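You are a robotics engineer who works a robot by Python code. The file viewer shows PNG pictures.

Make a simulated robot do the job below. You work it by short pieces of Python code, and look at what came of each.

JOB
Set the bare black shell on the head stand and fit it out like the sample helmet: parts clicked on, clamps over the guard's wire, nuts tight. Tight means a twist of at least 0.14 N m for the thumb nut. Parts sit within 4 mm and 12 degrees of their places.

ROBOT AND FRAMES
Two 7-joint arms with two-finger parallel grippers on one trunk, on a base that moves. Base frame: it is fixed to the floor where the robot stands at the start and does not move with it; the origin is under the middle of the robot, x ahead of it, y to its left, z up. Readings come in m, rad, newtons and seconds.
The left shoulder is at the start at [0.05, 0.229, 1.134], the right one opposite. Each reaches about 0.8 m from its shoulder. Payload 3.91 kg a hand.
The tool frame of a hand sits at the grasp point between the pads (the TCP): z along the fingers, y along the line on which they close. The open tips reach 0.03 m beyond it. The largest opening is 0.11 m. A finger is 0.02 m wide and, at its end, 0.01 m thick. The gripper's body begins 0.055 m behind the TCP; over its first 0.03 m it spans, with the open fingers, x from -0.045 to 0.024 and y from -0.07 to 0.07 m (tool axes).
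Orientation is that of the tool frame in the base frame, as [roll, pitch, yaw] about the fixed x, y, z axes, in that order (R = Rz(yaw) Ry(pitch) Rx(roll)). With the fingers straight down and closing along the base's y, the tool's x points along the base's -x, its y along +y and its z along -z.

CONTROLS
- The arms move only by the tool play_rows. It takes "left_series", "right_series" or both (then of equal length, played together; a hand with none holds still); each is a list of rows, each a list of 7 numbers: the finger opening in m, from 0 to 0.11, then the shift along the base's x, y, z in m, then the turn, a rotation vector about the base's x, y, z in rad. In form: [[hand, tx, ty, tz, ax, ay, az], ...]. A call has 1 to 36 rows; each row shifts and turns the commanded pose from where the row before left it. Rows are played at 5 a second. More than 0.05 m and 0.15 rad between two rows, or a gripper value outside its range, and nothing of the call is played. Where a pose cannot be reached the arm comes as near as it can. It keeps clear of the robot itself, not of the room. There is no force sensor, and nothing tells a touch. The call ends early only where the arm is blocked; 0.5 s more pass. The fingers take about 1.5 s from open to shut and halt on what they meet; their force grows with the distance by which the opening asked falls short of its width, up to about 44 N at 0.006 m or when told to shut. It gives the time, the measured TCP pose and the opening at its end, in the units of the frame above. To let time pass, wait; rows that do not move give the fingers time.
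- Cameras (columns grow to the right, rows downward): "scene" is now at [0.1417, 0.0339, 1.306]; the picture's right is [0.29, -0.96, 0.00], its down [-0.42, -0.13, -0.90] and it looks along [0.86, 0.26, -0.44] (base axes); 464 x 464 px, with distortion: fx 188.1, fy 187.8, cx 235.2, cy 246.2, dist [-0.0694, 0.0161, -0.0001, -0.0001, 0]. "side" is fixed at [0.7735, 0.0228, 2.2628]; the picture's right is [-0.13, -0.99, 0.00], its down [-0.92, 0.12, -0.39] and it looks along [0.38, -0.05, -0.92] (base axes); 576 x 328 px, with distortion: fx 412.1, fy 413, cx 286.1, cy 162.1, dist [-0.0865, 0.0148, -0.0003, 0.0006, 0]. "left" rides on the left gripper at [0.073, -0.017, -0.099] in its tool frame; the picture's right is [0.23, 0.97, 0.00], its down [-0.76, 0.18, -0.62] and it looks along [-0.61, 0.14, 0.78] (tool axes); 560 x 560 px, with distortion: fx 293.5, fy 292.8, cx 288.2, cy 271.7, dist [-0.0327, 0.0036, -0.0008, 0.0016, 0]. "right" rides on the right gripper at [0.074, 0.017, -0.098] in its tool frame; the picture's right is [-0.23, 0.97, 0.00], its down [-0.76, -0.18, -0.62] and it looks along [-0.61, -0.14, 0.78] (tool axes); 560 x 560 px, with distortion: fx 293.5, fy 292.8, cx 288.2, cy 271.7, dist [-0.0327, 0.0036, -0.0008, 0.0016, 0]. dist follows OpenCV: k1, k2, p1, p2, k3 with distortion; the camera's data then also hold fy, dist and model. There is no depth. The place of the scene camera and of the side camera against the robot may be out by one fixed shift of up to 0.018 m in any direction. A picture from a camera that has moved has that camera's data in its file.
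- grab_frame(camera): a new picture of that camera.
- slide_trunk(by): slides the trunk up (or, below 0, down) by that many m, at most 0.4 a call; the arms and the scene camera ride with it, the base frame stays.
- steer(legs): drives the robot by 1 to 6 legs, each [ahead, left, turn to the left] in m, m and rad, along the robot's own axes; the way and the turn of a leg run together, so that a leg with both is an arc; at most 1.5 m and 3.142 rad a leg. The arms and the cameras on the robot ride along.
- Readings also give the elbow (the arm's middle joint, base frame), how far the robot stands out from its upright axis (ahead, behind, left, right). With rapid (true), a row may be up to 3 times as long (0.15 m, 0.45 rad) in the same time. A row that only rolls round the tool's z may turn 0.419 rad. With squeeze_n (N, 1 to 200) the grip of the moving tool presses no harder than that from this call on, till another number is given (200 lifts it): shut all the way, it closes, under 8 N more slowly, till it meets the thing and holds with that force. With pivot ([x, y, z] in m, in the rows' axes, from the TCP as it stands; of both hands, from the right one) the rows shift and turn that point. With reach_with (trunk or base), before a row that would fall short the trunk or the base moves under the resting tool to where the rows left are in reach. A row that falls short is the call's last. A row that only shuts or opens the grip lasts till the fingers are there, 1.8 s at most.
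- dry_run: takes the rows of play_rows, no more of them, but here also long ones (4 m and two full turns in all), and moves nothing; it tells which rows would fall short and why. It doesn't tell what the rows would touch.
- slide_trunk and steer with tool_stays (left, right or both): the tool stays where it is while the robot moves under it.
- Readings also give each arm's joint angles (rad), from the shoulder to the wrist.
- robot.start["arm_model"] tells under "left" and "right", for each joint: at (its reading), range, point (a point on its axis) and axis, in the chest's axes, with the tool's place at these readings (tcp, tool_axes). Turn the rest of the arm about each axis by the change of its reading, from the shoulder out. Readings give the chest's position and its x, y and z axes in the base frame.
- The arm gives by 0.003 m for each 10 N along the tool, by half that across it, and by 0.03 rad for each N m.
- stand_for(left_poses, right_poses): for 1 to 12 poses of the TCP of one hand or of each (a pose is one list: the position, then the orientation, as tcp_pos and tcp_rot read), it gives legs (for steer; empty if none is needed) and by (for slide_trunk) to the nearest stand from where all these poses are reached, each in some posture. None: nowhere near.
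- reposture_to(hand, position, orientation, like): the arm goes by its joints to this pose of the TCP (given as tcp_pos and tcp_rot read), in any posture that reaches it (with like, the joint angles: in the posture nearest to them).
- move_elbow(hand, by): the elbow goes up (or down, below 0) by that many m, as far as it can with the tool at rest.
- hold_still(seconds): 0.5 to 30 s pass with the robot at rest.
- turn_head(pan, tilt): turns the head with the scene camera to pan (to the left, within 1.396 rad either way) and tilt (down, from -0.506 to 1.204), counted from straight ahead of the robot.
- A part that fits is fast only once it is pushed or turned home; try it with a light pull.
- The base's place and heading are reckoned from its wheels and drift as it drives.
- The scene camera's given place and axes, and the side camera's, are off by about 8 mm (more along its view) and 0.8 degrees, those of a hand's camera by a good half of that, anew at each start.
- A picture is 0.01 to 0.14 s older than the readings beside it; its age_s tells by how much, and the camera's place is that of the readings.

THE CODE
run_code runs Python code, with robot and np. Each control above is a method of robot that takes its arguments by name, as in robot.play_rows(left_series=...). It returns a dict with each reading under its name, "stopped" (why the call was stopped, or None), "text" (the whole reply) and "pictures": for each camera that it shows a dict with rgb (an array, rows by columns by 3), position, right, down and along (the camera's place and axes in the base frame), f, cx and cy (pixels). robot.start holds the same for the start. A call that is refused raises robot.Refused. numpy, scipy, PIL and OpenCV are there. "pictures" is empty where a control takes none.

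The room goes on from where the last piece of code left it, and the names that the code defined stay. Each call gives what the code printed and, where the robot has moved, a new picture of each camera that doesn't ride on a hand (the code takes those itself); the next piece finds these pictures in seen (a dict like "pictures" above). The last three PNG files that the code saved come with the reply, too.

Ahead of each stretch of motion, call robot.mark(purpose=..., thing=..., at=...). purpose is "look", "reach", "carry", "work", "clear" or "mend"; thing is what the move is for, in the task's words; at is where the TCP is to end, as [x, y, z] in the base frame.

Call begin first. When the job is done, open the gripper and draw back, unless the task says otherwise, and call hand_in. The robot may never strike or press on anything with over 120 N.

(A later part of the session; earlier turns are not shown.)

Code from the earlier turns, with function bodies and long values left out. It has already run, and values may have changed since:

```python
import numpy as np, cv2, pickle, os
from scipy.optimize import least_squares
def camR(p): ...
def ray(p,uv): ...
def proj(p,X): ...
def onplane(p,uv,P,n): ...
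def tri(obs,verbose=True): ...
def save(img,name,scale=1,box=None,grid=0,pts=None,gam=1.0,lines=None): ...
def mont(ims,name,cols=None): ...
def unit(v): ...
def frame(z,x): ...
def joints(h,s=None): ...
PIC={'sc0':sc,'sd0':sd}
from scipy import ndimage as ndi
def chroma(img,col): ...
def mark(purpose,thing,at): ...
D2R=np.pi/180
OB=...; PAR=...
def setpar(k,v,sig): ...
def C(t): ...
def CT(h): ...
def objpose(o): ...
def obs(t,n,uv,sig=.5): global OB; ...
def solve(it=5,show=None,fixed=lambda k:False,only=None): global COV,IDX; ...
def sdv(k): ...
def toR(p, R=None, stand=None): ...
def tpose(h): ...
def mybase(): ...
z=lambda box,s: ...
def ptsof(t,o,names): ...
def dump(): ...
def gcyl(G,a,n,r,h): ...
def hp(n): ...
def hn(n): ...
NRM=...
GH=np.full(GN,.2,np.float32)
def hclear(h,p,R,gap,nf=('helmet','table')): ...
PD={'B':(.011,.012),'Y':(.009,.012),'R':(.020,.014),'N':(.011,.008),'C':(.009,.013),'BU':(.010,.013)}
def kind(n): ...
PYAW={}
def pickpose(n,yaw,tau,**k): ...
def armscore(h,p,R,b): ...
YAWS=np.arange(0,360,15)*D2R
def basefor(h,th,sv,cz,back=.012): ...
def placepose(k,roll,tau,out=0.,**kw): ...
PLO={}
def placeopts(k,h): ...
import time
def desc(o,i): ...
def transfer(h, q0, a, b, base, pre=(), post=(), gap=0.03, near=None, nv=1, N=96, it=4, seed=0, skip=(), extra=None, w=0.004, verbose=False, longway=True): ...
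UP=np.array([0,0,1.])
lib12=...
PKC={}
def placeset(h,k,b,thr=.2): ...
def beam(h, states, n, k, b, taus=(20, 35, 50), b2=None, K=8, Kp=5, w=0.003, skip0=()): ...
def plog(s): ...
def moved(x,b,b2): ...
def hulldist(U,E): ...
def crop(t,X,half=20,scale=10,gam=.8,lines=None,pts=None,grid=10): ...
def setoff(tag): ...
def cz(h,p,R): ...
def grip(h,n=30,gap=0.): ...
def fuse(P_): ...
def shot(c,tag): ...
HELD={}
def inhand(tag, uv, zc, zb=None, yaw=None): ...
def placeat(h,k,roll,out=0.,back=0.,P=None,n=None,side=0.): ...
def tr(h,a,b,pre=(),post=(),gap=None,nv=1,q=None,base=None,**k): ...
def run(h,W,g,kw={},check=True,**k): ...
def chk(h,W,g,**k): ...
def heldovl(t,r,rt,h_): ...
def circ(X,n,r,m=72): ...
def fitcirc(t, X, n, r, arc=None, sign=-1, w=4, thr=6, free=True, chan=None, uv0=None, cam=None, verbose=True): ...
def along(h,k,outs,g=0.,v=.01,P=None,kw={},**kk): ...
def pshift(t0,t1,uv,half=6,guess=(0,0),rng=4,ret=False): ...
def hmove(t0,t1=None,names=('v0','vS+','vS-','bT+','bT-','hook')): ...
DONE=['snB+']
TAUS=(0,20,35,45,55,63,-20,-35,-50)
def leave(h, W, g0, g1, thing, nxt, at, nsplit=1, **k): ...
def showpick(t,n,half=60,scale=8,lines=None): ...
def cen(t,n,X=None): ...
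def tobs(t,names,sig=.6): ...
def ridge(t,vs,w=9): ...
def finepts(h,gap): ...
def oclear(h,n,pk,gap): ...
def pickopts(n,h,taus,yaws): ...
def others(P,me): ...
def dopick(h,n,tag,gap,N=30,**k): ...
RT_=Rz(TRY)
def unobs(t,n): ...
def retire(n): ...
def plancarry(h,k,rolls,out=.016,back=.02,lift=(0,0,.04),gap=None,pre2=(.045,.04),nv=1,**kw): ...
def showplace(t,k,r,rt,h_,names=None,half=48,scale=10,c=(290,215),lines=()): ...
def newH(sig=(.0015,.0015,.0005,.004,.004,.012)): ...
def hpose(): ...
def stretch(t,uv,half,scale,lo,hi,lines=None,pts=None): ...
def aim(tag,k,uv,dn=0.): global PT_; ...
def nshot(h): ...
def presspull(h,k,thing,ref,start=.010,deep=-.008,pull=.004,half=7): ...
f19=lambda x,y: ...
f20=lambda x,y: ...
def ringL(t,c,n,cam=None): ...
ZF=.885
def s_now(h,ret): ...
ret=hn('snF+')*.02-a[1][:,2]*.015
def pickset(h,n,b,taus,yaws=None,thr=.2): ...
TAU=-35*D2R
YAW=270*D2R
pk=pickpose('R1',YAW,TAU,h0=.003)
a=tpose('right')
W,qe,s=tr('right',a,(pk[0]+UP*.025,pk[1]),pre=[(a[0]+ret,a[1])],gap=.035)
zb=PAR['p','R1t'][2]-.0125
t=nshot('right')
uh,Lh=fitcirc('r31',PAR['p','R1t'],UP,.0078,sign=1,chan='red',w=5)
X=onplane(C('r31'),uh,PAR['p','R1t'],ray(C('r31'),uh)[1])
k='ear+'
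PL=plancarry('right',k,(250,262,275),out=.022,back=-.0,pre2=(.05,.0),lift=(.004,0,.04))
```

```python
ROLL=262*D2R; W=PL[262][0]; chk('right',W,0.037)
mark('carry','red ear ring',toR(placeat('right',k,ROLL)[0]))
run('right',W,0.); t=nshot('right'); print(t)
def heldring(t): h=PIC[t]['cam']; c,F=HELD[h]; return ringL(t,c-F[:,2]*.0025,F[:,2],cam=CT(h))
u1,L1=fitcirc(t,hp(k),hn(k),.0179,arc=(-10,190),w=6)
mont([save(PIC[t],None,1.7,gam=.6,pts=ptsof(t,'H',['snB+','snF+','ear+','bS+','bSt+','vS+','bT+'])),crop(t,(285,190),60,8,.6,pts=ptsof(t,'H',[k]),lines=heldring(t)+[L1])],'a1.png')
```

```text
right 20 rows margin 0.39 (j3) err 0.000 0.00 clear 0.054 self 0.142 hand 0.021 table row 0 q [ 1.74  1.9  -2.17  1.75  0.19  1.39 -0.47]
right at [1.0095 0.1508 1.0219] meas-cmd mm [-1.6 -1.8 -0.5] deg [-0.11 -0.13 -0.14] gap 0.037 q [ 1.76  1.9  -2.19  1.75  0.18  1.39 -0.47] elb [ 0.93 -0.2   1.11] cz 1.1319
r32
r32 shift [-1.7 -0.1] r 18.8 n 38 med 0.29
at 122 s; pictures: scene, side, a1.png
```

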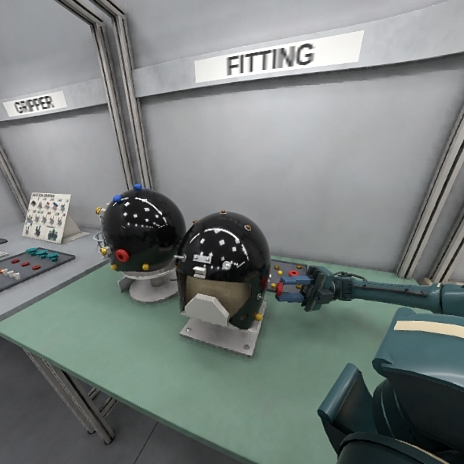

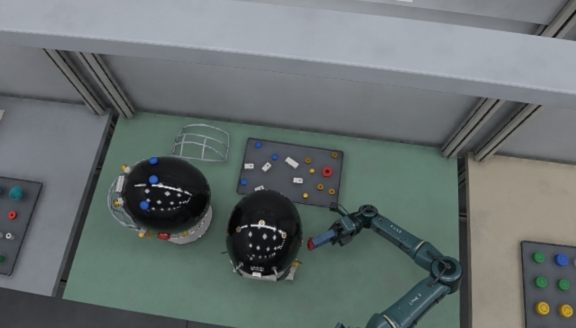

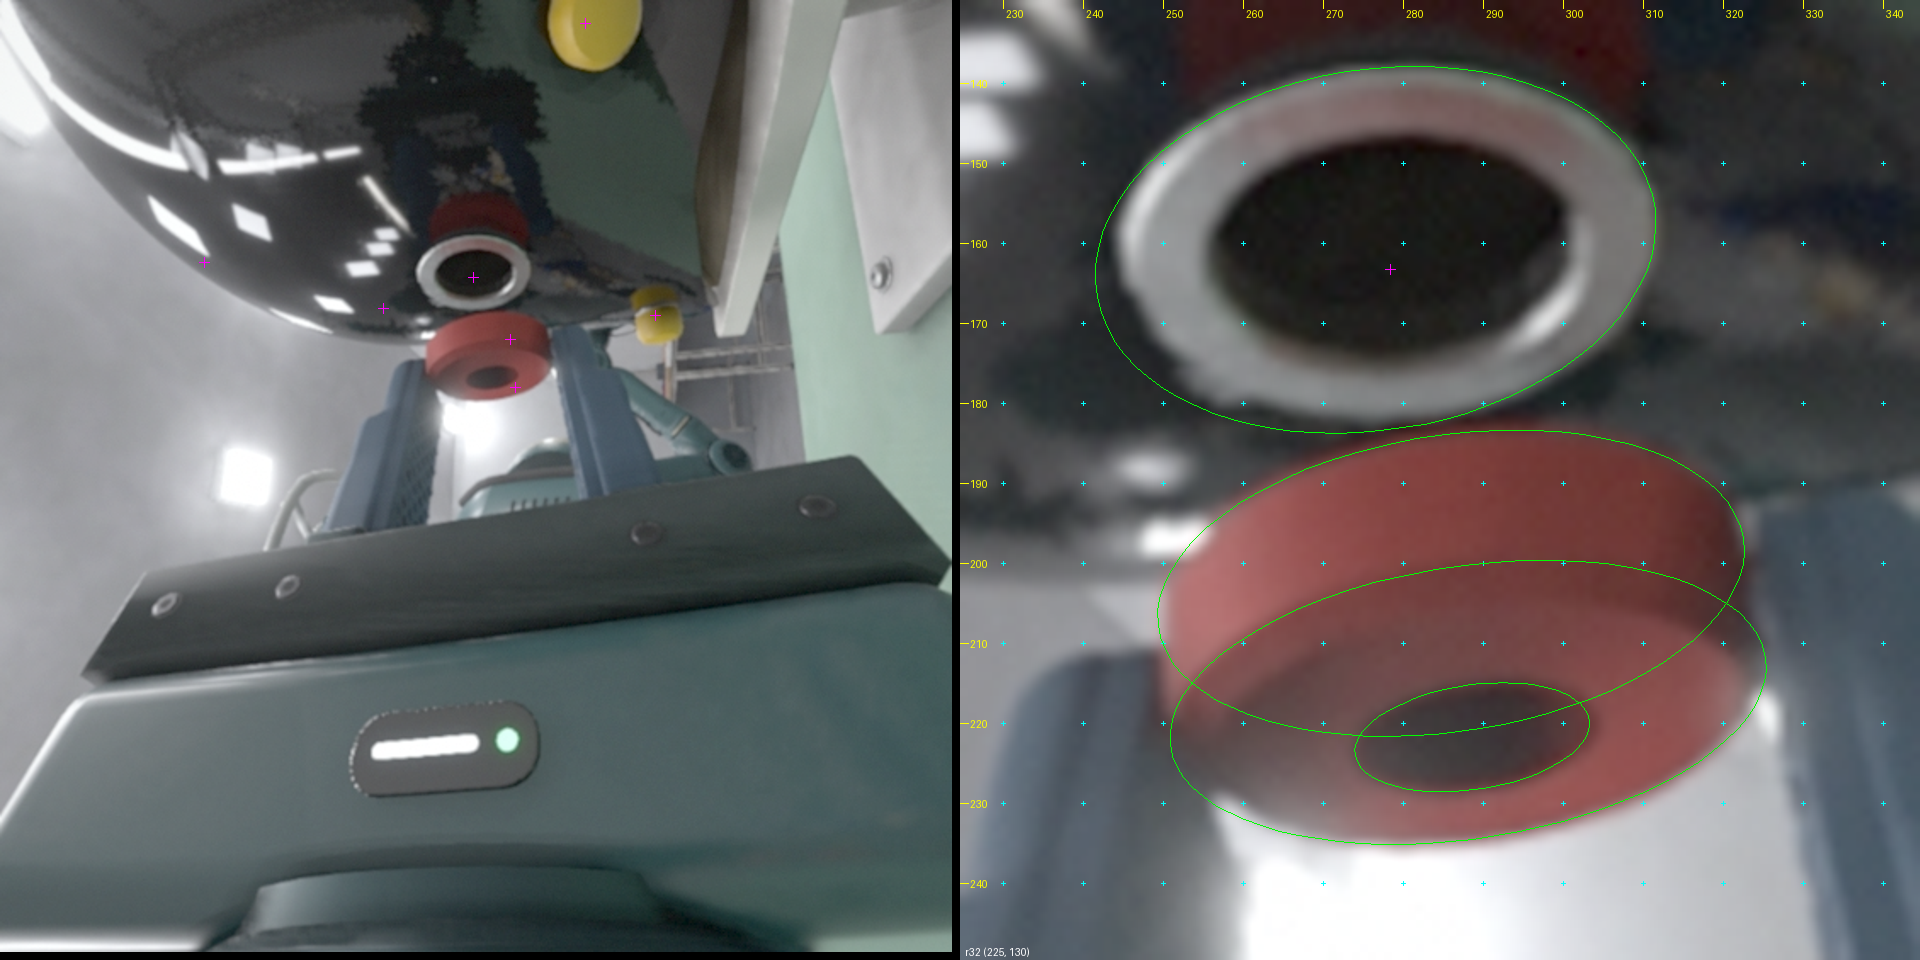

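```python
lib23=r'''
def edgepts(t,X,n,r,arc=None,sign=-1,w=4,thr=6,chan=None,shift=(0,0),cam=None):
    p=cam or C(t); U=proj(p,circ(X,n,r))+shift; c0=proj(p,X)+shift; g=p['rgb'].astype(float).mean(2) if chan is None else chroma(p['rgb'],chan)
    if chan is None: g=255*(g/255)**.8
    Tn=np.roll(U,-1,0)-np.roll(U,1,0); N=np.c_[Tn[:,1],-Tn[:,0]]; N/=np.linalg.norm(N,axis=1)[:,None]
    if N[0]@(U[0]-c0)<0: N=-N
    an=np.degrees(np.arctan2(-(U-c0)[:,1],(U-c0)[:,0])); ok=np.ones(len(U),bool) if arc is None else np.any([((an-a)%360)<=((b-a)%360) for a,b in np.atleast_2d(arc)],0); s=np.arange(-w-1,w+1.01,.2); E=[]
    for k in np.where(ok)[0]:
        q=U[k]+np.outer(s,N[k]); v=ndi.map_coordinates(g,[q[:,1],q[:,0]],order=1,mode='nearest'); dv=sign*ndi.gaussian_filter1d(v,3,order=1,mode='nearest')*5; j=dv[5:-5].argmax()+5
        if dv[j]>thr and 5<j<len(s)-6: E.append(q[j])
    return np.array(E)
def fitring(sets,X,n,dsig=.0015,nsig=.3):
    # sets: (tag, edge points, radius, heights of the edge circles, radius sigma, inner?)
    F=frame(n,[1,0,0] if abs(n[0])<.9 else[0,1,0])
    def un(y): return X+y[:3]*.001,unit(n+F[:,:2]@y[3:5]*.02)
    def f(y):
        c,m=un(y); r=[y[:3]*.001/dsig*.3,y[3:5]*.02/nsig*.3]
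        for i,(t,E,rad,hs,rs,inner) in enumerate(sets):
            p=C(t); Us=[proj(p,circ(c+m*h_,m,rad+y[5+i]*.001,120)) for h_ in hs]
            r.append(np.max([hulldist(U,E) for U in Us],0) if inner else hulldist(np.concatenate(Us),E)); r.append([y[5+i]*.001/rs*.3])
        return np.concatenate(r)
    o=least_squares(lambda y:f(y-10),np.zeros(5+len(sets))+10,loss='soft_l1',f_scale=.3,diff_step=2e-3); y=o.x-10; c,m=un(y)
    print('centre shift mm',((c-X)*1e3).round(1),'normal in helmet frame',(objpose('H')[1].T@m).round(3),'turned %.1f deg'%np.degrees(np.arccos(min(1,m@n))),'radii',[round((s[2]*1e3+y[5+i]),1) for i,s in enumerate(sets)],'med %.2f'%np.median(np.abs(o.fun))); return c,m
'''
open('lib23.py','w').write(lib23); exec(lib23)
Eo=edgepts('r32',hp(k),hn(k),.0175,shift=(-.5,-2),w=4); Ei=edgepts('r32',hp(k),hn(k),.0122,sign=1,shift=(0,-2),w=4)
c_,m_=fitring([('r32',Eo,.0179,(0,-.0012),.0003,False),('r32',Ei,.0125,(0,-.0012),.001,True)],hp(k),hn(k))
p=C('r32'); crop('r32',hp(k),45,12,.6,lines=[proj(p,circ(c_,m_,r)) for r in(.0179,.0125)],pts=[proj(p,c_)]).save('a2.png')
```

```text
centre shift mm [-1.2  1.1  0.5] normal in helmet frame [-0.02   0.993 -0.115] turned 3.4 deg radii [np.float64(17.7), np.float64(12.7)] med 0.29
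at 122 s; pictures: a2.png
```

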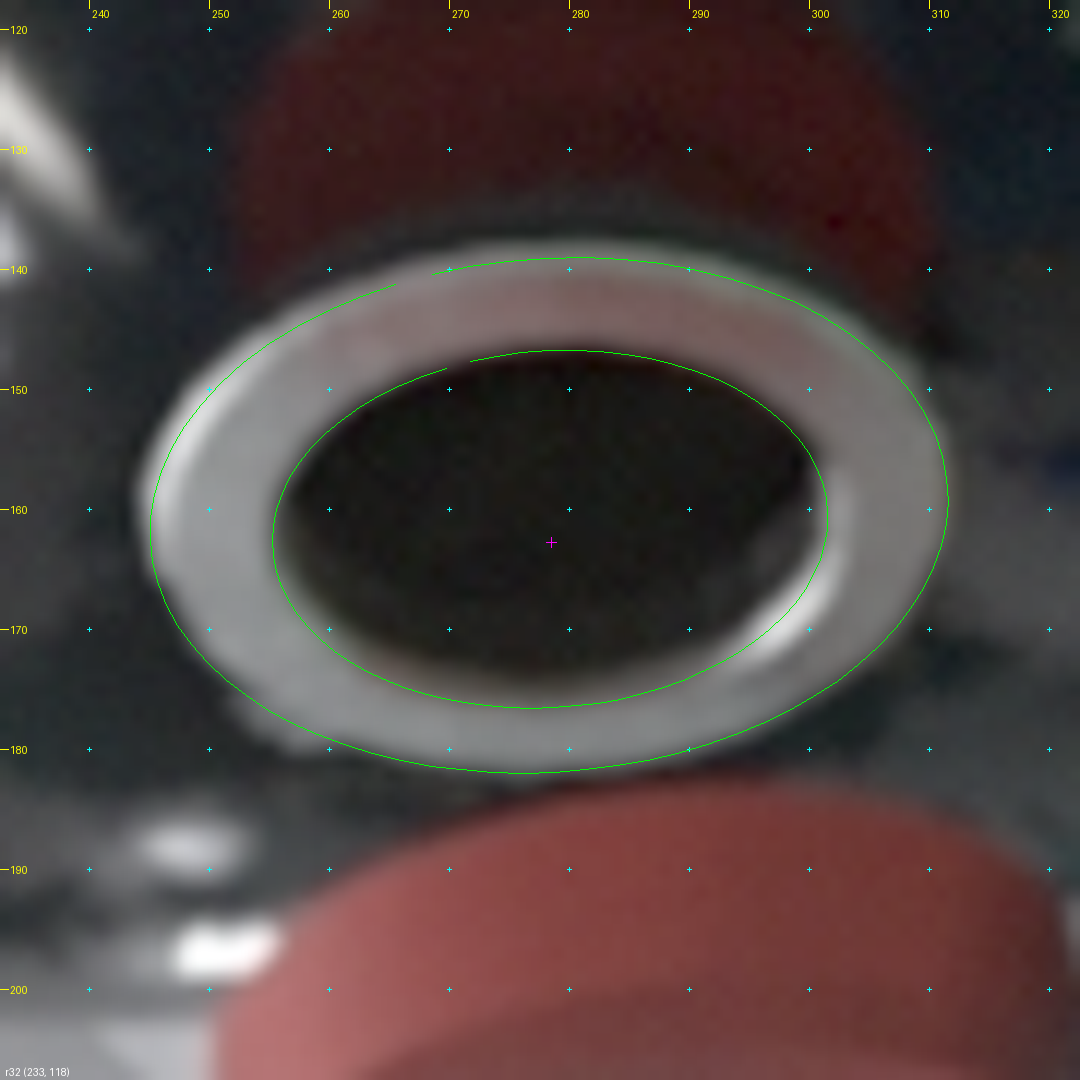

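```python
NRM['ear']=(0,.992,-.122); p=C('r32'); uc=proj(p,c_); setoff('r32')
PT_=onplane(p,uc,hp(k)+.45*(c_-hp(k)),ray(p,uc)[1]); print((PT_-hp(k))*1e3)
t1,t2=presspull('right',k,'red ear ring',['snF+'],half=9)
print('rear cap',pshift(t1,t2,(360,45),12,rng=10))
mont([save(PIC[t2],None,1.7,gam=.6,pts=ptsof(t2,'H',['snB+','snF+','ear+','bS+','bSt+','vS+','bT+'])),crop(t2,(285,205),60,8,.6,pts=ptsof(t2,'H',[k]),lines=heldring(t2))],'a1.png')
```

```text
offset cmd-true mm [2.3 2.2 0.6] deg [0.12 0.09 0.13]
[-0.4646  0.6215  0.1653]
right at [1.013  0.1753 1.0277] meas-cmd mm [-0.7 -9.3 -1.6] deg [-0.11  0.04  0.02] gap 0.037 q [ 1.75  1.84 -2.15  1.75  0.18  1.32 -0.42] elb [ 0.94 -0.19  1.11] cz 1.1336
part by reading, mm (ahead,side,out) [ 1.7  0.2 -0.7] tilt 0.1
shell moved mm:  v0(-0.4,0.5) vS+(-0.0,0.1) vS-(-0.1,0.4) bT+(0.7,-1.2) bT-(-1.6,-0.9) hook(-0.4,-1.5)
right at [1.012  0.1741 1.0283] meas-cmd mm [-1.5  1.4  0.5] deg [-0.55 -0.13 -0.54] gap 0.037 q [ 1.74  1.86 -2.14  1.76  0.17  1.31 -0.41] elb [ 0.94 -0.19  1.11] cz 1.1334
part by reading, mm (ahead,side,out) [1.  0.5 0.3] tilt 0.6
shell moved mm:  v0(-0.5,-0.5) vS+(-0.4,-0.4) vS-(-0.3,-0.3) bT+(0.6,-1.0) bT-(-0.2,-1.8) hook(-0.5,-1.5)
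snF+ shift press->pull [ 0.1 -0.4] if free [-1.7 -6.7]
part in picture [-0.2  0.2] r33 r34
rear cap [-0.3385  0.332 ]
at 124 s; pictures: scene, side, a1.png
```

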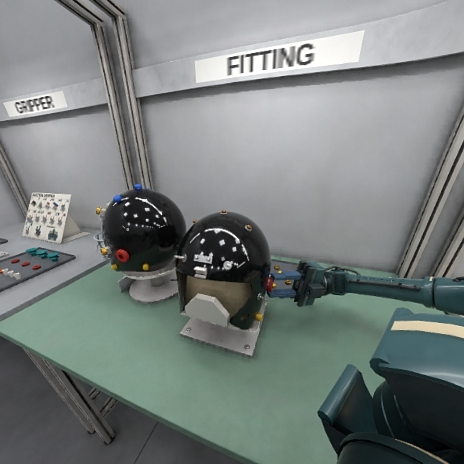

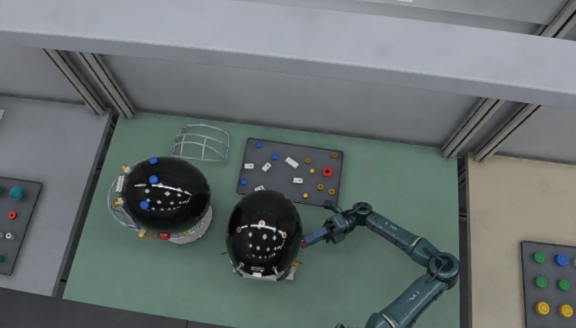

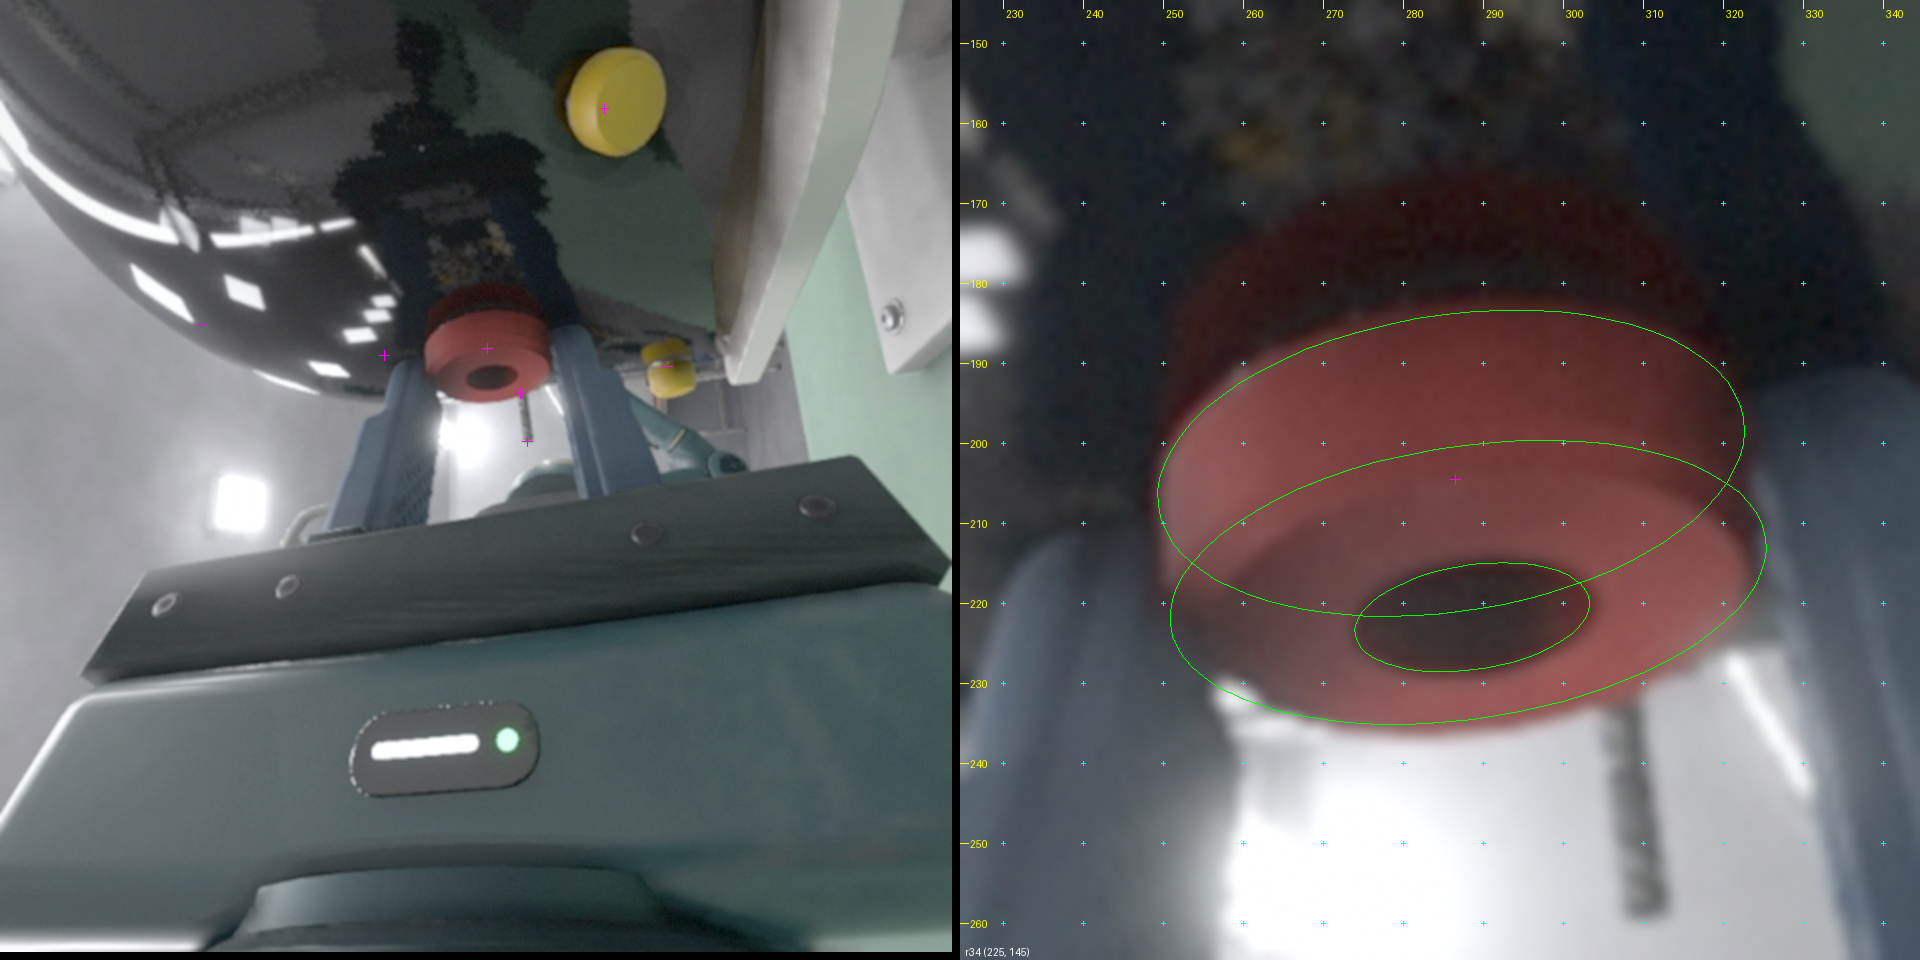

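```python
DONE.append('ear+'); gcyl(GH,hp('ear+'),hn('ear+'),.019,.0105); PLO.clear(); PKC.clear(); dump()
def objof(t):
    o=[x[1].split(':')[0] for x in OB if x[0]==t and ':' in x[1] and x[1][0]=='H']; return o[0] if o else None
def views(m,nrm,maxang=80):
    out=[]
    for t in PIC:
        o=objof(t)
        if not o or 'stand' not in PIC[t]: continue
        tt,R=objpose(o); X=R@m+tt; p=C(t); d=p['position']-X; c=-d@camR(p); ang=np.degrees(np.arccos(unit(d)@R@unit(nrm)))
        if c[2]<=0: continue
        uv=proj(p,X)
        if ang<maxang and 5<uv.min() and uv.max()<p['rgb'].shape[0]-5 and (t[0]=='s' or uv[1]<335-uv[0]*.13): out.append((round(float(np.linalg.norm(d)/p['f']*1e3),2),t,o,round(ang),(R.T@unit(d)).round(2).tolist(),uv.round().tolist()))
    return sorted(out)
V=views(PAR['m','bump'],NRM['bump'],95)
for v in V[:16]: print(v)
ims=[crop(v[1],v[5],int(45/v[0]*1.0),480/(2*int(45/v[0])),.7) for v in V[:8]]
mont(ims,'a2.png',4)
mont([crop('r30',PAR['p','BU'],55,8),crop('r31',PAR['p','BU']+[-.005,0,0],55,8)],'a3.png')
```

```text
(0.6, 'l29', 'H13_', 82, [0.68, 0.07, -0.73], [162.0, 307.0])
(1.88, 'sc21', 'H13_', 26, [0.77, 0.43, 0.48], [202.0, 259.0])
(2.14, 'sd11', 'H10', 46, [0.17, 0.1, 0.98], [250.0, 253.0])
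(2.18, 'sc12', 'H7', 75, [-0.1, 0.79, 0.61], [271.0, 288.0])
(2.2, 'sc11', 'H6', 78, [-0.16, 0.78, 0.6], [269.0, 287.0])
(2.2, 'sc9', 'H4', 78, [-0.16, 0.79, 0.6], [269.0, 287.0])
(2.27, 'sc13', 'H8', 22, [0.72, 0.37, 0.59], [233.0, 281.0])
(2.64, 'sd12', 'H11', 47, [0.15, 0.09, 0.99], [256.0, 265.0])
(2.77, 'sd13', 'H13_', 48, [0.13, 0.08, 0.99], [257.0, 268.0])
(2.9, 'sc15', 'H10', 69, [0.55, 0.82, -0.17], [96.0, 116.0])
(2.96, 'sc16', 'H11', 56, [0.53, 0.82, 0.21], [123.0, 213.0])
(3.03, 'sc19', 'H13_', 53, [0.52, 0.8, 0.3], [126.0, 230.0])
at 124 s; pictures: a2.png, a3.png
```

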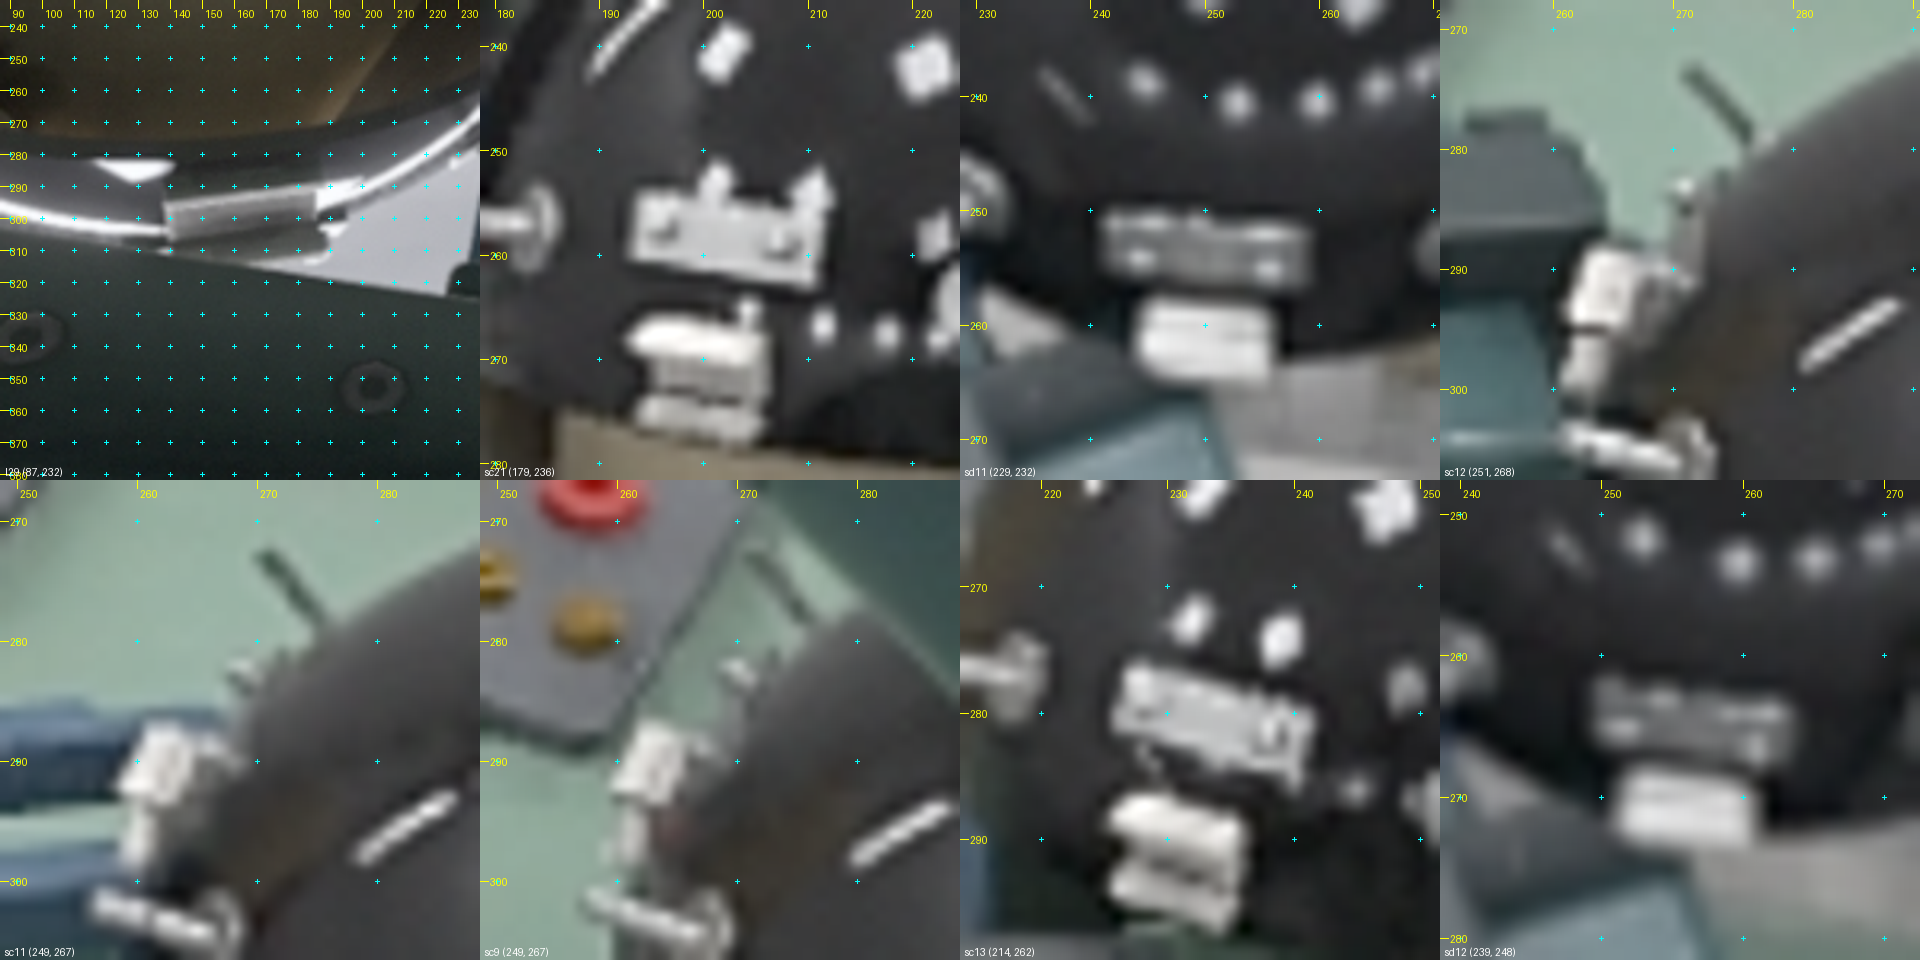

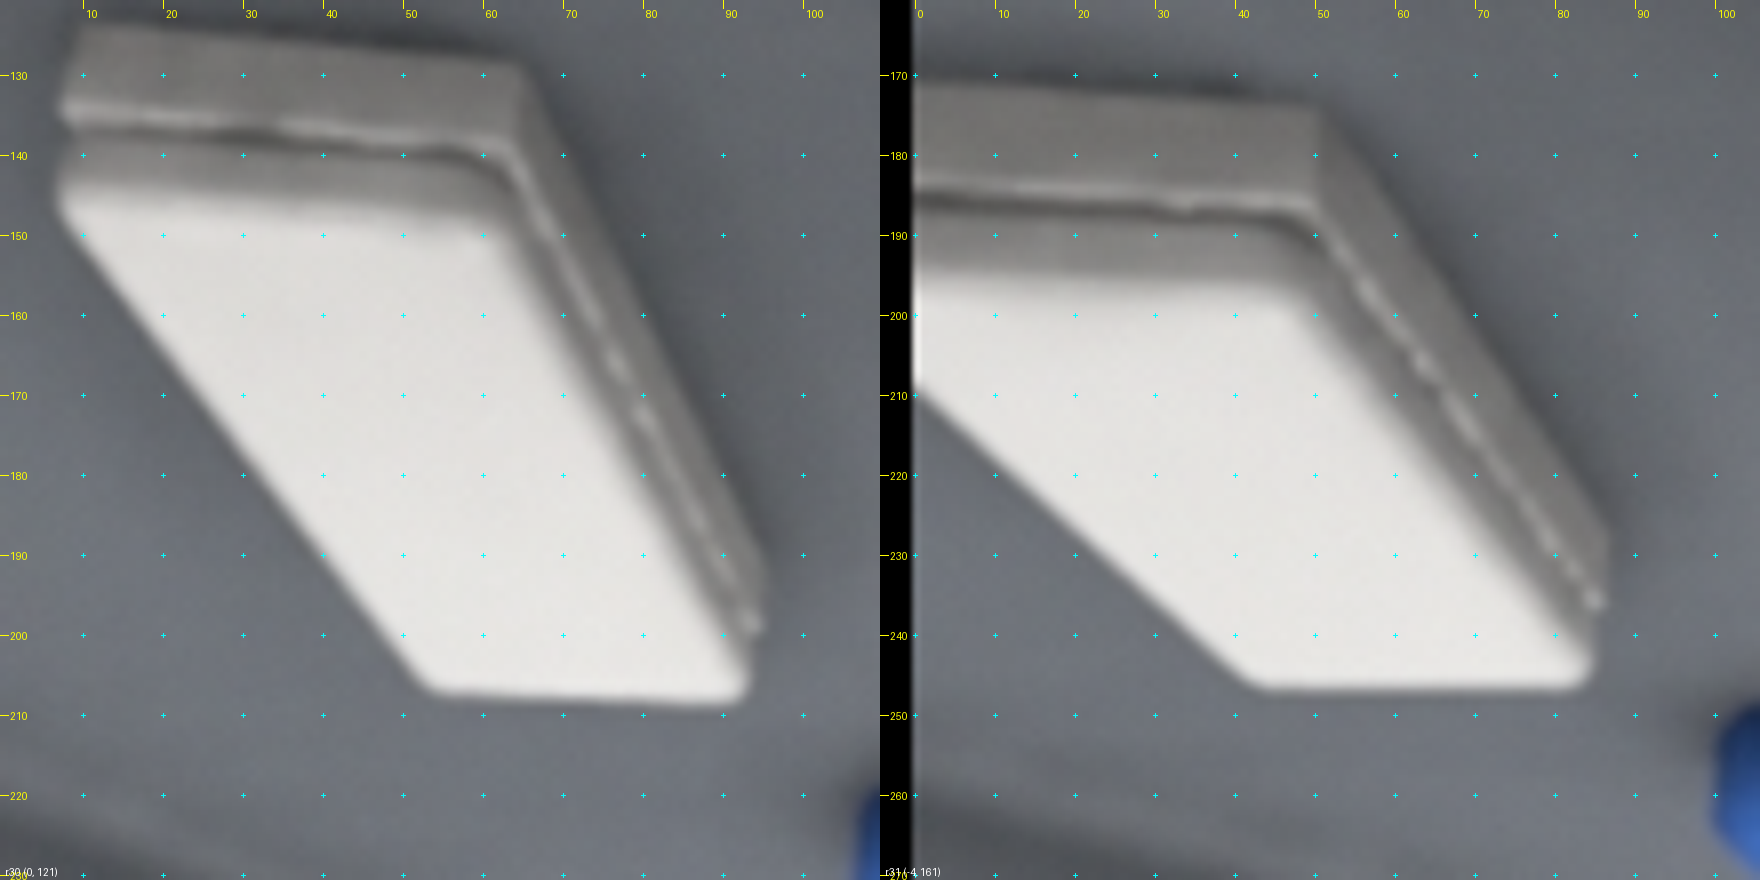

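```python
f=z((50,10),3.6)
cs=[tri([(C('r16'),f(*a_)),(C('r30'),b_)]) for a_,b_ in[((776,386),(6.5,146.5)),((716,420),(62,149)),((651,298),(93.5,208.5)),((711,266),(52.5,207.3))]]
for c in cs: print(c)
Xc=np.array([c[0] for c in cs]); print('centre',Xc.mean(0),'len',np.linalg.norm(Xc[0]-Xc[3]),np.linalg.norm(Xc[1]-Xc[2]),'wid',np.linalg.norm(Xc[0]-Xc[1]),np.linalg.norm(Xc[2]-Xc[3])); d=Xc[0]+Xc[1]-Xc[2]-Xc[3]; print(np.degrees(np.arctan2(d[1],d[0])))
PYAW['BU']=np.arctan2(d[1],d[0]); retire('BU'); PAR['p','BU']=Xc.mean(0)-[0,0,.005]; PD['BU']=(.0095,.012); PD['B']=(.011,.011)
def gw(n): return .047 if n=='BU' else 2*PD[kind(n)][0]
def pickopts(n,h,taus,yaws):
    out=[]; gap=gw(n)+.008
    for tau in taus:
        for yaw in(yaws if n not in PYAW else PYAW[n]+(np.pi/2 if n=='BU' else 0)+np.array([0,np.pi])):
            p,R=pickpose(n,yaw,tau*D2R,h0=.002)
            if oclear(h,n,(p,R),gap)>.0015:
                c=min(hclear(h,p,R,gap).values())
                if c>.003: out.append((tau,yaw,p,R,c))
    return out
_po=globals().get('_po',placeopts)
def placeopts(k,h):
    if k!='bump': return _po(k,h)
    o=[]
    for tau in TAUS:
        for roll in(0,np.pi):
            p,R=placepose(k,roll,tau*D2R); c=min(hclear(h,p,R,.055).values())
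            if c>.004: o.append((tau,roll,p,R,c))
    return o
exec(lib12.replace("gap=2*PD[kind(n)][0]","gap=gw(n)").replace("def pickset","def pickset0"))
PKC.clear(); a=tpose('right'); ret=hn('ear+')*.022-a[1][:,2]*.012; s0=s_now('right',ret); bR=mybase()
print([(x[0],round(np.degrees(x[1]))) for x in placeset('right','bump',bR)])
for n in('BU','B1','B2','B3'): print(n,[(x[0],round(np.degrees(x[1]))) for x in pickset('right',n,bR,TAUS)])
for n,k in[('BU','bump')]+[(n,k) for n in('B2','B3','B1') for k in('vS+','v0','vS-')]:
    r=beam('right',s0,n,k,bR,taus=TAUS,Kp=10,K=2,w=.005)
    if r: plog(r[0])
```

```text
(array([1.3033, 0.2579, 0.8945]), array([0.6, 0.6]))
(array([1.2871, 0.2677, 0.8932]), array([0.6, 0.6]))
(array([1.3086, 0.3079, 0.8956]), array([0.2, 0.2]))
(array([1.3253, 0.2979, 0.8959]), array([0.2, 0.2]))
centre [1.3061 0.2828 0.8948] len 0.045670160989919335 0.04565777955615801 wid 0.019037990997957596 0.019428503178392793
-118.450750965127
[(0, 0), (0, 180), (20, 180), (35, 180), (45, 180), (55, 180), (63, 180), (-20, 0), (-35, 0), (-50, 0)]
BU []
B1 []
B2 [(35, 22), (35, 60), (35, 68), (45, 60), (45, 68), (45, 75), (55, 60), (55, 68), (55, 75), (63, 60), (63, 68), (63, 75), (-35, 202), (-35, 240), (-35, 248), (-50, 248), (-50, 255)]
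B3 [(45, 82), (45, 90), (45, 98), (55, 82), (55, 90), (55, 98), (55, 105), (63, 82), (63, 90), (63, 98), (63, 105), (-50, 262), (-50, 270), (-50, 278), (-50, 285)]
f -0.14
   B2 vS+ 45 75 60 
       m 1.43 arm 2.58 self 8.20 body 3.25 fing 1.45 err 1.48 rows 15 q [ 1.59  1.03 -2.07  0.67 -0.47  0.76 -1.08] 
       m 1.46 arm 3.70 self 8.26 body 3.27 fing 1.30 err 1.47 rows 13 q [ 2.42  1.79 -1.83  1.98 -0.71  1.21 -1.27]
f -0.14
   B2 v0 55 68 120 
       m 1.43 arm 2.58 self 8.60 body 3.20 fing 1.44 err 1.49 rows 15 q [ 1.54  1.17 -1.98  0.93 -0.42  0.45 -1.08] 
       m 1.35 arm 3.97 self 7.98 body 2.62 fing 1.02 err 1.31 rows 13 q [ 2.51  1.37 -1.99  1.68 -0.73  1.29 -0.65]
f -0.14
   B2 vS- 55 60 180 
       m 1.38 arm 2.58 self 8.67 body 3.26 fing 1.44 err 1.42 rows 15 q [ 1.59  1.2  -2.03  1.06 -0.75  0.29 -0.68] 
       m 1.24 arm 2.26 self 6.57 body 1.76 fing 1.26 err 1.30 rows 14 q [ 2.53  0.79 -2.15  1.47 -0.9   1.5  -0.22]
f -0.69
   B3 vS+ 55 82 105 
       m 1.07 arm 1.06 self 8.31 body 1.38 fing 1.22 err 1.39 rows 15 q [ 1.65  1.06 -2.12  1.15 -0.38  0.39 -1.13] 
       m 0.61 arm 1.06 self 7.98 body 0.86 fing 0.46 err 1.34 rows 16 q [ 2.29  1.36 -1.84  1.53 -0.47  1.75 -1.97]
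f -0.28
   B3 v0 63 82 135 
       m 1.42 arm 1.27 self 8.44 body 1.32 fing 1.28 err 1.43 rows 15 q [ 1.5   1.11 -1.95  1.17 -0.09  0.34 -1.5 ] 
       m 1.08 arm 1.27 self 7.36 body 0.85 fing 1.05 err 1.24 rows 12 q [ 2.5   1.31 -2.14  1.52 -0.4   1.38 -1.05]
f -0.93
   B3 vS- 63 90 135 
       m 1.05 arm 2.03 self 8.27 body 2.09 fing 1.30 err 1.28 rows 15 q [ 1.53  1.05 -2.04  1.02  0.06  0.56 -1.65] 
       m 0.30 arm 0.59 self 6.02 body 0.21 fing 0.24 err 1.40 rows 12 q [ 2.86  0.58 -2.48  1.92 -1.37  1.2   0.72]
at 124 s; pictures: none, as the robot has not moved
```

```python
t0=time.time(); PO={}
for n in('BU','B1','B2','B3','C1','C2','C3','C4'):
    PO[n]=pickopts(n,'right',TAUS,YAWS); d={}
    for x in PO[n]: d.setdefault(x[0],[]).append(round(np.degrees(x[1])))
    print(n,d)
for th in(30,60,80):
    for sv in(-.05,.03,.12,.2,.3,.4,.47,.55):
        b=basefor('right',th*D2R,sv,1.135); s=''
        for n in PO:
            r=[(armscore('right',x[2],x[3],b),x[0],round(np.degrees(x[1]))) for x in PO[n]]; m=max(r) if r else(-1,0,0); s+=' %s %-14s'%(n,'%.2f/%d/%d'%m if m[0]>.1 else '-')
        print(th,sv,s)
print(time.time()-t0)
```

```text
BU {0: [-28, 152], 20: [-28, 152], 35: [-28], 45: [-28], -20: [-28, 152], -35: [152]}
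B1 {0: [165, 180, 195], 20: [0, 345], 35: [0, 15, 345], 45: [0, 15, 345], 55: [0, 15, 330, 345], -20: [165, 180], -35: [165, 180, 195], -50: [150, 165, 180, 195]}
B2 {0: [0, 15, 30, 45, 60, 75, 90, 105, 120, 135, 150, 165, 180, 195, 210, 225, 240, 255, 270, 285, 300, 315, 330, 345], 20: [0, 15, 30, 45, 60, 75, 90, 105, 120, 135, 150, 165, 180, 195, 210, 225, 240, 255, 270, 285, 300, 315, 330, 345], 35: [0, 15, 60, 75, 90, 105, 120, 240, 285, 300, 315, 330, 345], 45: [15, 60, 75, 90, 105, 300, 315, 330, 345], 55: [60, 75, 90, 105, 300, 315, 330], 63: [60, 75, 90, 105, 330], -20: [45, 60, 75, 90, 105, 120, 135, 150, 165, 180, 195, 210, 225, 240, 255, 270, 285, 300, 315, 330], -35: [60, 105, 120, 135, 150, 165, 180, 195, 240, 255, 270, 285, 300], -50: [120, 135, 150, 255, 270, 285]}
B3 {0: [75, 90, 255, 270], 20: [90, 255, 270, 285], 35: [90, 255], 45: [90], 55: [75, 90, 105], 63: [90, 105], -20: [75, 90, 105, 270], -35: [75, 270], -50: [255, 270, 285]}
C1 {0: [-81, 99], 20: [-81, 99], 35: [-81, 99], 45: [-81, 99], 55: [-81, 99], 63: [-81, 99], -20: [-81, 99], -35: [-81, 99], -50: [-81, 99]}
C2 {0: [-36, 144], 20: [-36, 144], 35: [-36, 144], 45: [-36], 55: [-36], -20: [-36, 144], -35: [-36, 144], -50: [144]}
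C3 {}
C4 {0: [-85, 95], 20: [-85, 95], 35: [-85, 95], 45: [-85, 95], 55: [-85, 95], 63: [-85], -20: [-85, 95], -35: [-85, 95], -50: [-85, 95]}
30 -0.05  BU -              B1 -              B2 -              B3 -              C1 -              C2 -              C3 -              C4 0.18/-50/-85  
30 0.03  BU -              B1 -              B2 0.41/63/60     B3 0.28/63/90     C1 -              C2 -              C3 -              C4 0.43/35/95    
30 0.12  BU -              B1 -              B2 0.66/63/60     B3 0.40/63/90     C1 -              C2 -              C3 -              C4 0.60/20/95    
30 0.2  BU -              B1 -              B2 0.64/63/60     B3 0.22/63/90     C1 -              C2 -              C3 -              C4 0.65/20/95    
30 0.3  BU -              B1 -              B2 -              B3 -              C1 -              C2 -              C3 -              C4 0.14/20/95    
30 0.4  BU -              B1 -              B2 -              B3 -              C1 -              C2 -              C3 -              C4 -             
30 0.47  BU -              B1 -              B2 -              B3 -              C1 -              C2 -              C3 -              C4 -             
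30 0.55  BU -              B1 -              B2 -              B3 0.17/0/270     C1 -              C2 0.13/35/-36    C3 -              C4 -             
60 -0.05  BU -              B1 -              B2 0.58/63/60     B3 0.29/63/90     C1 -              C2 -              C3 -              C4 0.78/-50/-85  
60 0.03  BU -              B1 -              B2 0.91/63/60     B3 0.65/63/90     C1 -              C2 -              C3 -              C4 1.01/45/95    
60 0.12  BU 0.22/20/-28    B1 -              B2 1.12/55/60     B3 0.61/63/90     C1 -              C2 -              C3 -              C4 0.95/-50/-85  
60 0.2  BU 0.13/20/-28    B1 -              B2 0.88/63/60     B3 0.48/63/90     C1 -              C2 -              C3 -              C4 0.85/45/95    
60 0.3  BU -              B1 -              B2 0.28/63/60     B3 0.17/0/270     C1 -              C2 0.11/35/-36    C3 -              C4 0.30/35/95    
60 0.4  BU -              B1 0.17/35/0      B2 0.18/35/330    B3 0.24/0/270     C1 0.14/0/99      C2 0.31/20/-36    C3 -              C4 -             
60 0.47  BU -              B1 0.26/35/345    B2 0.26/35/330    B3 0.33/0/270     C1 0.28/0/99      C2 0.33/20/-36    C3 -              C4 0.11/45/-85   
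60 0.55  BU -              B1 0.19/35/0      B2 0.21/35/315    B3 0.34/0/270     C1 0.22/0/99      C2 0.33/20/-36    C3 -              C4 0.11/35/-85   
80 -0.05  BU -              B1 -              B2 0.91/63/60     B3 0.66/63/90     C1 -              C2 -              C3 -              C4 0.95/35/95    
80 0.03  BU 0.45/20/-28    B1 -              B2 1.08/45/60     B3 0.73/63/90     C1 -              C2 -              C3 -              C4 0.85/20/95    
80 0.12  BU 0.48/20/-28    B1 -              B2 0.87/35/75     B3 0.75/63/105    C1 0.53/-50/-81   C2 -              C3 -              C4 0.72/0/95     
80 0.2  BU 0.36/20/-28    B1 -              B2 0.66/-50/255   B3 0.56/63/90     C1 0.24/55/99     C2 -              C3 -              C4 0.60/55/95    
80 0.3  BU -              B1 -              B2 0.24/63/60     B3 0.17/63/90     C1 -              C2 -              C3 -              C4 0.25/35/95    
80 0.4  BU -              B1 0.17/45/0      B2 0.19/35/330    B3 0.31/0/270     C1 0.14/0/99      C2 0.26/20/-36    C3 -              C4 0.12/35/-85   
80 0.47  BU 0.20/20/-28    B1 0.38/35/0      B2 0.40/20/330    B3 0.32/20/90     C1 0.42/0/99      C2 0.37/0/-36     C3 -              C4 0.30/35/-85   
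80 0.55  BU 0.11/20/-28    B1 0.32/35/0      B2 0.36/20/315    B3 0.32/20/90     C1 0.36/0/99      C2 0.37/20/-36    C3 -              C4 0.22/35/-85   
9.782771348953247
at 124 s; pictures: none, as the robot has not moved
```

```python
t0=time.time()
for o in([('B2','vS+'),('B3','v0')],[('B3','v0'),('B2','vS+')],[('B2','v0'),('B3','vS+')]):
    s=s0
    for n,k in o: s=beam('right',s,n,k,bR,taus=TAUS,Kp=10,K=6,w=.005)
    if s: plog(s[0])
    if o[0]==('B2','vS+'): sB=s
for th,sv in[(70,.1),(80,.05),(80,.12),(90,.1)]:
    b2=basefor('right',th*D2R,sv,1.135); st_=[dict(x,A=[moved(y,bR,b2) for y in[x['A'][1]]],f=0,log=[]) for x in sB[:1]]
    r=beam('right',st_,'BU','bump',b2,taus=TAUS,Kp=10,K=2,w=.005,skip0=('helmet','sample')); print(th,sv,b2.round(3))
    if r: plog(r[0])
print(time.time()-t0)
```

```text
f -0.97
   B2 vS+ 63 75 45 
       m 1.43 arm 2.58 self 8.50 body 2.27 fing 1.44 err 1.48 rows 15 q [ 1.43  1.14 -1.94  0.78  0.06  0.62 -1.6 ] 
       m 1.50 arm 3.87 self 8.59 body 3.38 fing 1.19 err 1.48 rows 13 q [ 2.13  1.94 -1.8   2.06 -0.31  0.89 -1.56]
   B3 v0 -50 270 300 
       m 1.50 arm 1.37 self 8.19 body 0.42 fing 0.74 err 0.96 rows 29 q [ 1.45  1.04 -1.72  0.99 -0.75  0.68  2.13] 
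       m 0.96 arm 1.43 self 7.07 body 1.22 fing 1.04 err 1.28 rows 13 q [ 2.24  1.34 -1.65  1.66 -0.84  1.41  2.57]
f -0.70
   B3 v0 63 82 135 
       m 1.42 arm 1.27 self 8.44 body 1.32 fing 1.28 err 1.43 rows 15 q [ 1.5   1.11 -1.95  1.17 -0.09  0.34 -1.5 ] 
       m 1.08 arm 1.27 self 7.36 body 0.85 fing 1.05 err 1.24 rows 12 q [ 2.5   1.31 -2.14  1.52 -0.4   1.38 -1.05]
   B2 vS+ 63 60 30 
       m 0.83 arm 2.88 self 7.95 body 2.27 fing 0.95 err 1.26 rows 13 q [ 1.48  1.23 -1.95  1.1  -0.13  0.17 -1.32] 
       m 0.89 arm 3.85 self 8.51 body 3.12 fing 1.13 err 1.48 rows 13 q [ 2.3   2.09 -1.91  2.24 -0.54  0.65 -1.26]
f -0.74
   B2 v0 45 60 105 
       m 1.43 arm 2.58 self 8.46 body 3.36 fing 1.44 err 1.46 rows 15 q [ 1.67  1.12 -2.09  0.95 -0.93  0.5  -0.47] 
       m 1.27 arm 3.53 self 8.07 body 2.29 fing 1.02 err 1.44 rows 13 q [ 2.55  1.32 -1.93  1.78 -1.    1.34 -0.25]
   B3 vS+ 45 98 105 
       m 1.25 arm 1.04 self 7.05 body 1.41 fing 1.34 err 1.26 rows 13 q [ 1.54  0.93 -1.89  0.81 -0.6   0.86 -1.18] 
       m 0.56 arm 1.15 self 7.42 body 1.52 fing 0.54 err 1.14 rows 14 q [ 2.23  1.41 -1.67  1.63 -0.64  1.7  -1.86]
70 0.1 [0.502 0.131 1.222 1.135]
80 0.05 [0.515 0.041 1.396 1.135]
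80 0.12 [0.515 0.111 1.396 1.135]
90 0.1 [0.535 0.05  1.571 1.135]
8.915515422821045
at 124 s; pictures: none, as the robot has not moved
```

```python
def trycycle(h,n,k,tau,yaw,rolls,a,ret,q,b=None,b2=None,gap=None,N=64,it=3,**kw):
    b=mybase() if b is None else b; pk=pickpose(n,yaw*D2R,tau*D2R,h0=.002,**kw); gap=gap or gw(n)+.008
    s,W,q1,d=transfer(h,q,a,(pk[0]+UP*.025,pk[1]),b,pre=[(a[0]+ret,a[1])] if ret is not None else (),gap=gap,N=N,it=it)
    print('%s t%d y%d o%.1f | %.2f %s'%(n,tau,yaw,oclear(h,n,pk,gap)*1e3,s,d)); out={}
    for r in rolls:
        P=placepose(k,r*D2R,tau*D2R); A=(pk[0]+UP*.025,pk[1]); pre=[(pk[0]+UP*.045,pk[1])]
        if b2 is not None: A=moved(pre[0],b,b2); pre=()
        s,W2,q2,d=transfer(h,q1,A,P,b if b2 is None else b2,pre=pre,post=[(P[0]+hn(k)*.035,P[1])],gap=gw(n),N=N,it=it); print('      %s r%d %.2f %s'%(k,r,s,d)); out[r]=(P,q2)
    return out
a=tpose('right'); q=joints('right')
for tau,yaw in[(55,85),(55,95),(48,90)]: o=trycycle('right','B3','v0',tau,yaw,(105,120,135),a,ret,q)
P,q2=o[120]
for tau,yaw in[(50,65)]: trycycle('right','B2','vS+',tau,yaw,(30,45,60),P,UP*.025,q2)
```

```text
B3 t55 y85 o5.1 | 1.00 m 1.07 arm 1.27 self 8.27 body 2.11 fing 1.99 err 1.49 rows 15 q [ 1.78  1.05 -2.24  1.14 -0.28  0.45 -1.2 ]
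      v0 r105 0.75 m 0.75 arm 1.27 self 8.13 body 0.96 fing 0.89 err 1.38 rows 12 q [ 2.72  1.43 -2.12  1.86 -0.96  1.17 -0.31]
      v0 r120 0.83 m 0.83 arm 1.27 self 7.92 body 1.04 fing 1.55 err 1.39 rows 12 q [ 2.66  1.35 -2.17  1.68 -0.69  1.27 -0.68]
      v0 r135 0.88 m 0.91 arm 1.27 self 7.60 body 0.88 fing 1.01 err 1.47 rows 11 q [ 2.56  1.24 -2.18  1.49 -0.47  1.44 -1.01]
B3 t55 y95 o5.0 | 1.00 m 1.10 arm 1.67 self 8.10 body 2.71 fing 2.06 err 1.47 rows 15 q [ 1.69  0.99 -2.17  0.94 -0.16  0.71 -1.41]
      v0 r105 1.00 m 1.15 arm 1.72 self 8.12 body 1.12 fing 1.21 err 1.49 rows 13 q [ 2.57  1.44 -1.96  1.86 -0.98  1.19 -0.29]
      v0 r120 1.00 m 1.22 arm 1.72 self 8.12 body 1.05 fing 1.58 err 1.49 rows 13 q [ 2.51  1.37 -1.98  1.68 -0.73  1.29 -0.65]
      v0 r135 1.00 m 1.14 arm 1.72 self 7.31 body 1.17 fing 1.03 err 1.39 rows 11 q [ 2.59  1.23 -2.22  1.49 -0.46  1.43 -1.02]
B3 t48 y90 o5.1 | 1.00 m 1.20 arm 1.19 self 8.07 body 2.36 fing 1.43 err 1.49 rows 15 q [ 1.77  0.98 -2.2   1.01 -0.44  0.65 -1.09]
      v0 r105 0.81 m 1.07 arm 1.25 self 8.08 body 0.81 fing 1.23 err 1.49 rows 13 q [ 2.62  1.36 -2.01  1.8  -0.98  1.29 -0.27]
      v0 r120 0.89 m 0.89 arm 1.25 self 7.04 body 1.04 fing 1.12 err 1.36 rows 12 q [ 2.68  1.27 -2.18  1.64 -0.72  1.34 -0.65]
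      v0 r135 1.00 m 1.12 arm 1.25 self 7.27 body 1.08 fing 1.22 err 1.44 rows 12 q [ 2.54  1.19 -2.12  1.47 -0.56  1.5  -0.95]
B2 t50 y65 o3.5 | 0.82 m 0.82 arm 3.97 self 8.17 body 2.40 fing 1.09 err 1.49 rows 12 q [ 1.8   1.13 -2.27  0.97 -0.56  0.47 -0.82]
      vS+ r30 0.84 m 0.84 arm 4.02 self 8.53 body 3.43 fing 1.20 err 1.49 rows 12 q [ 2.31  2.03 -1.76  2.26 -0.89  0.79 -0.81]
      vS+ r45 0.84 m 0.84 arm 4.02 self 8.53 body 2.88 fing 1.41 err 1.49 rows 12 q [ 2.42  1.93 -1.85  2.1  -0.73  1.   -1.11]
      vS+ r60 0.84 m 0.84 arm 4.02 self 8.53 body 3.19 fing 1.58 err 1.49 rows 12 q [ 2.46  1.8  -1.91  1.95 -0.62  1.19 -1.35]
at 124 s; pictures: none, as the robot has not moved
```

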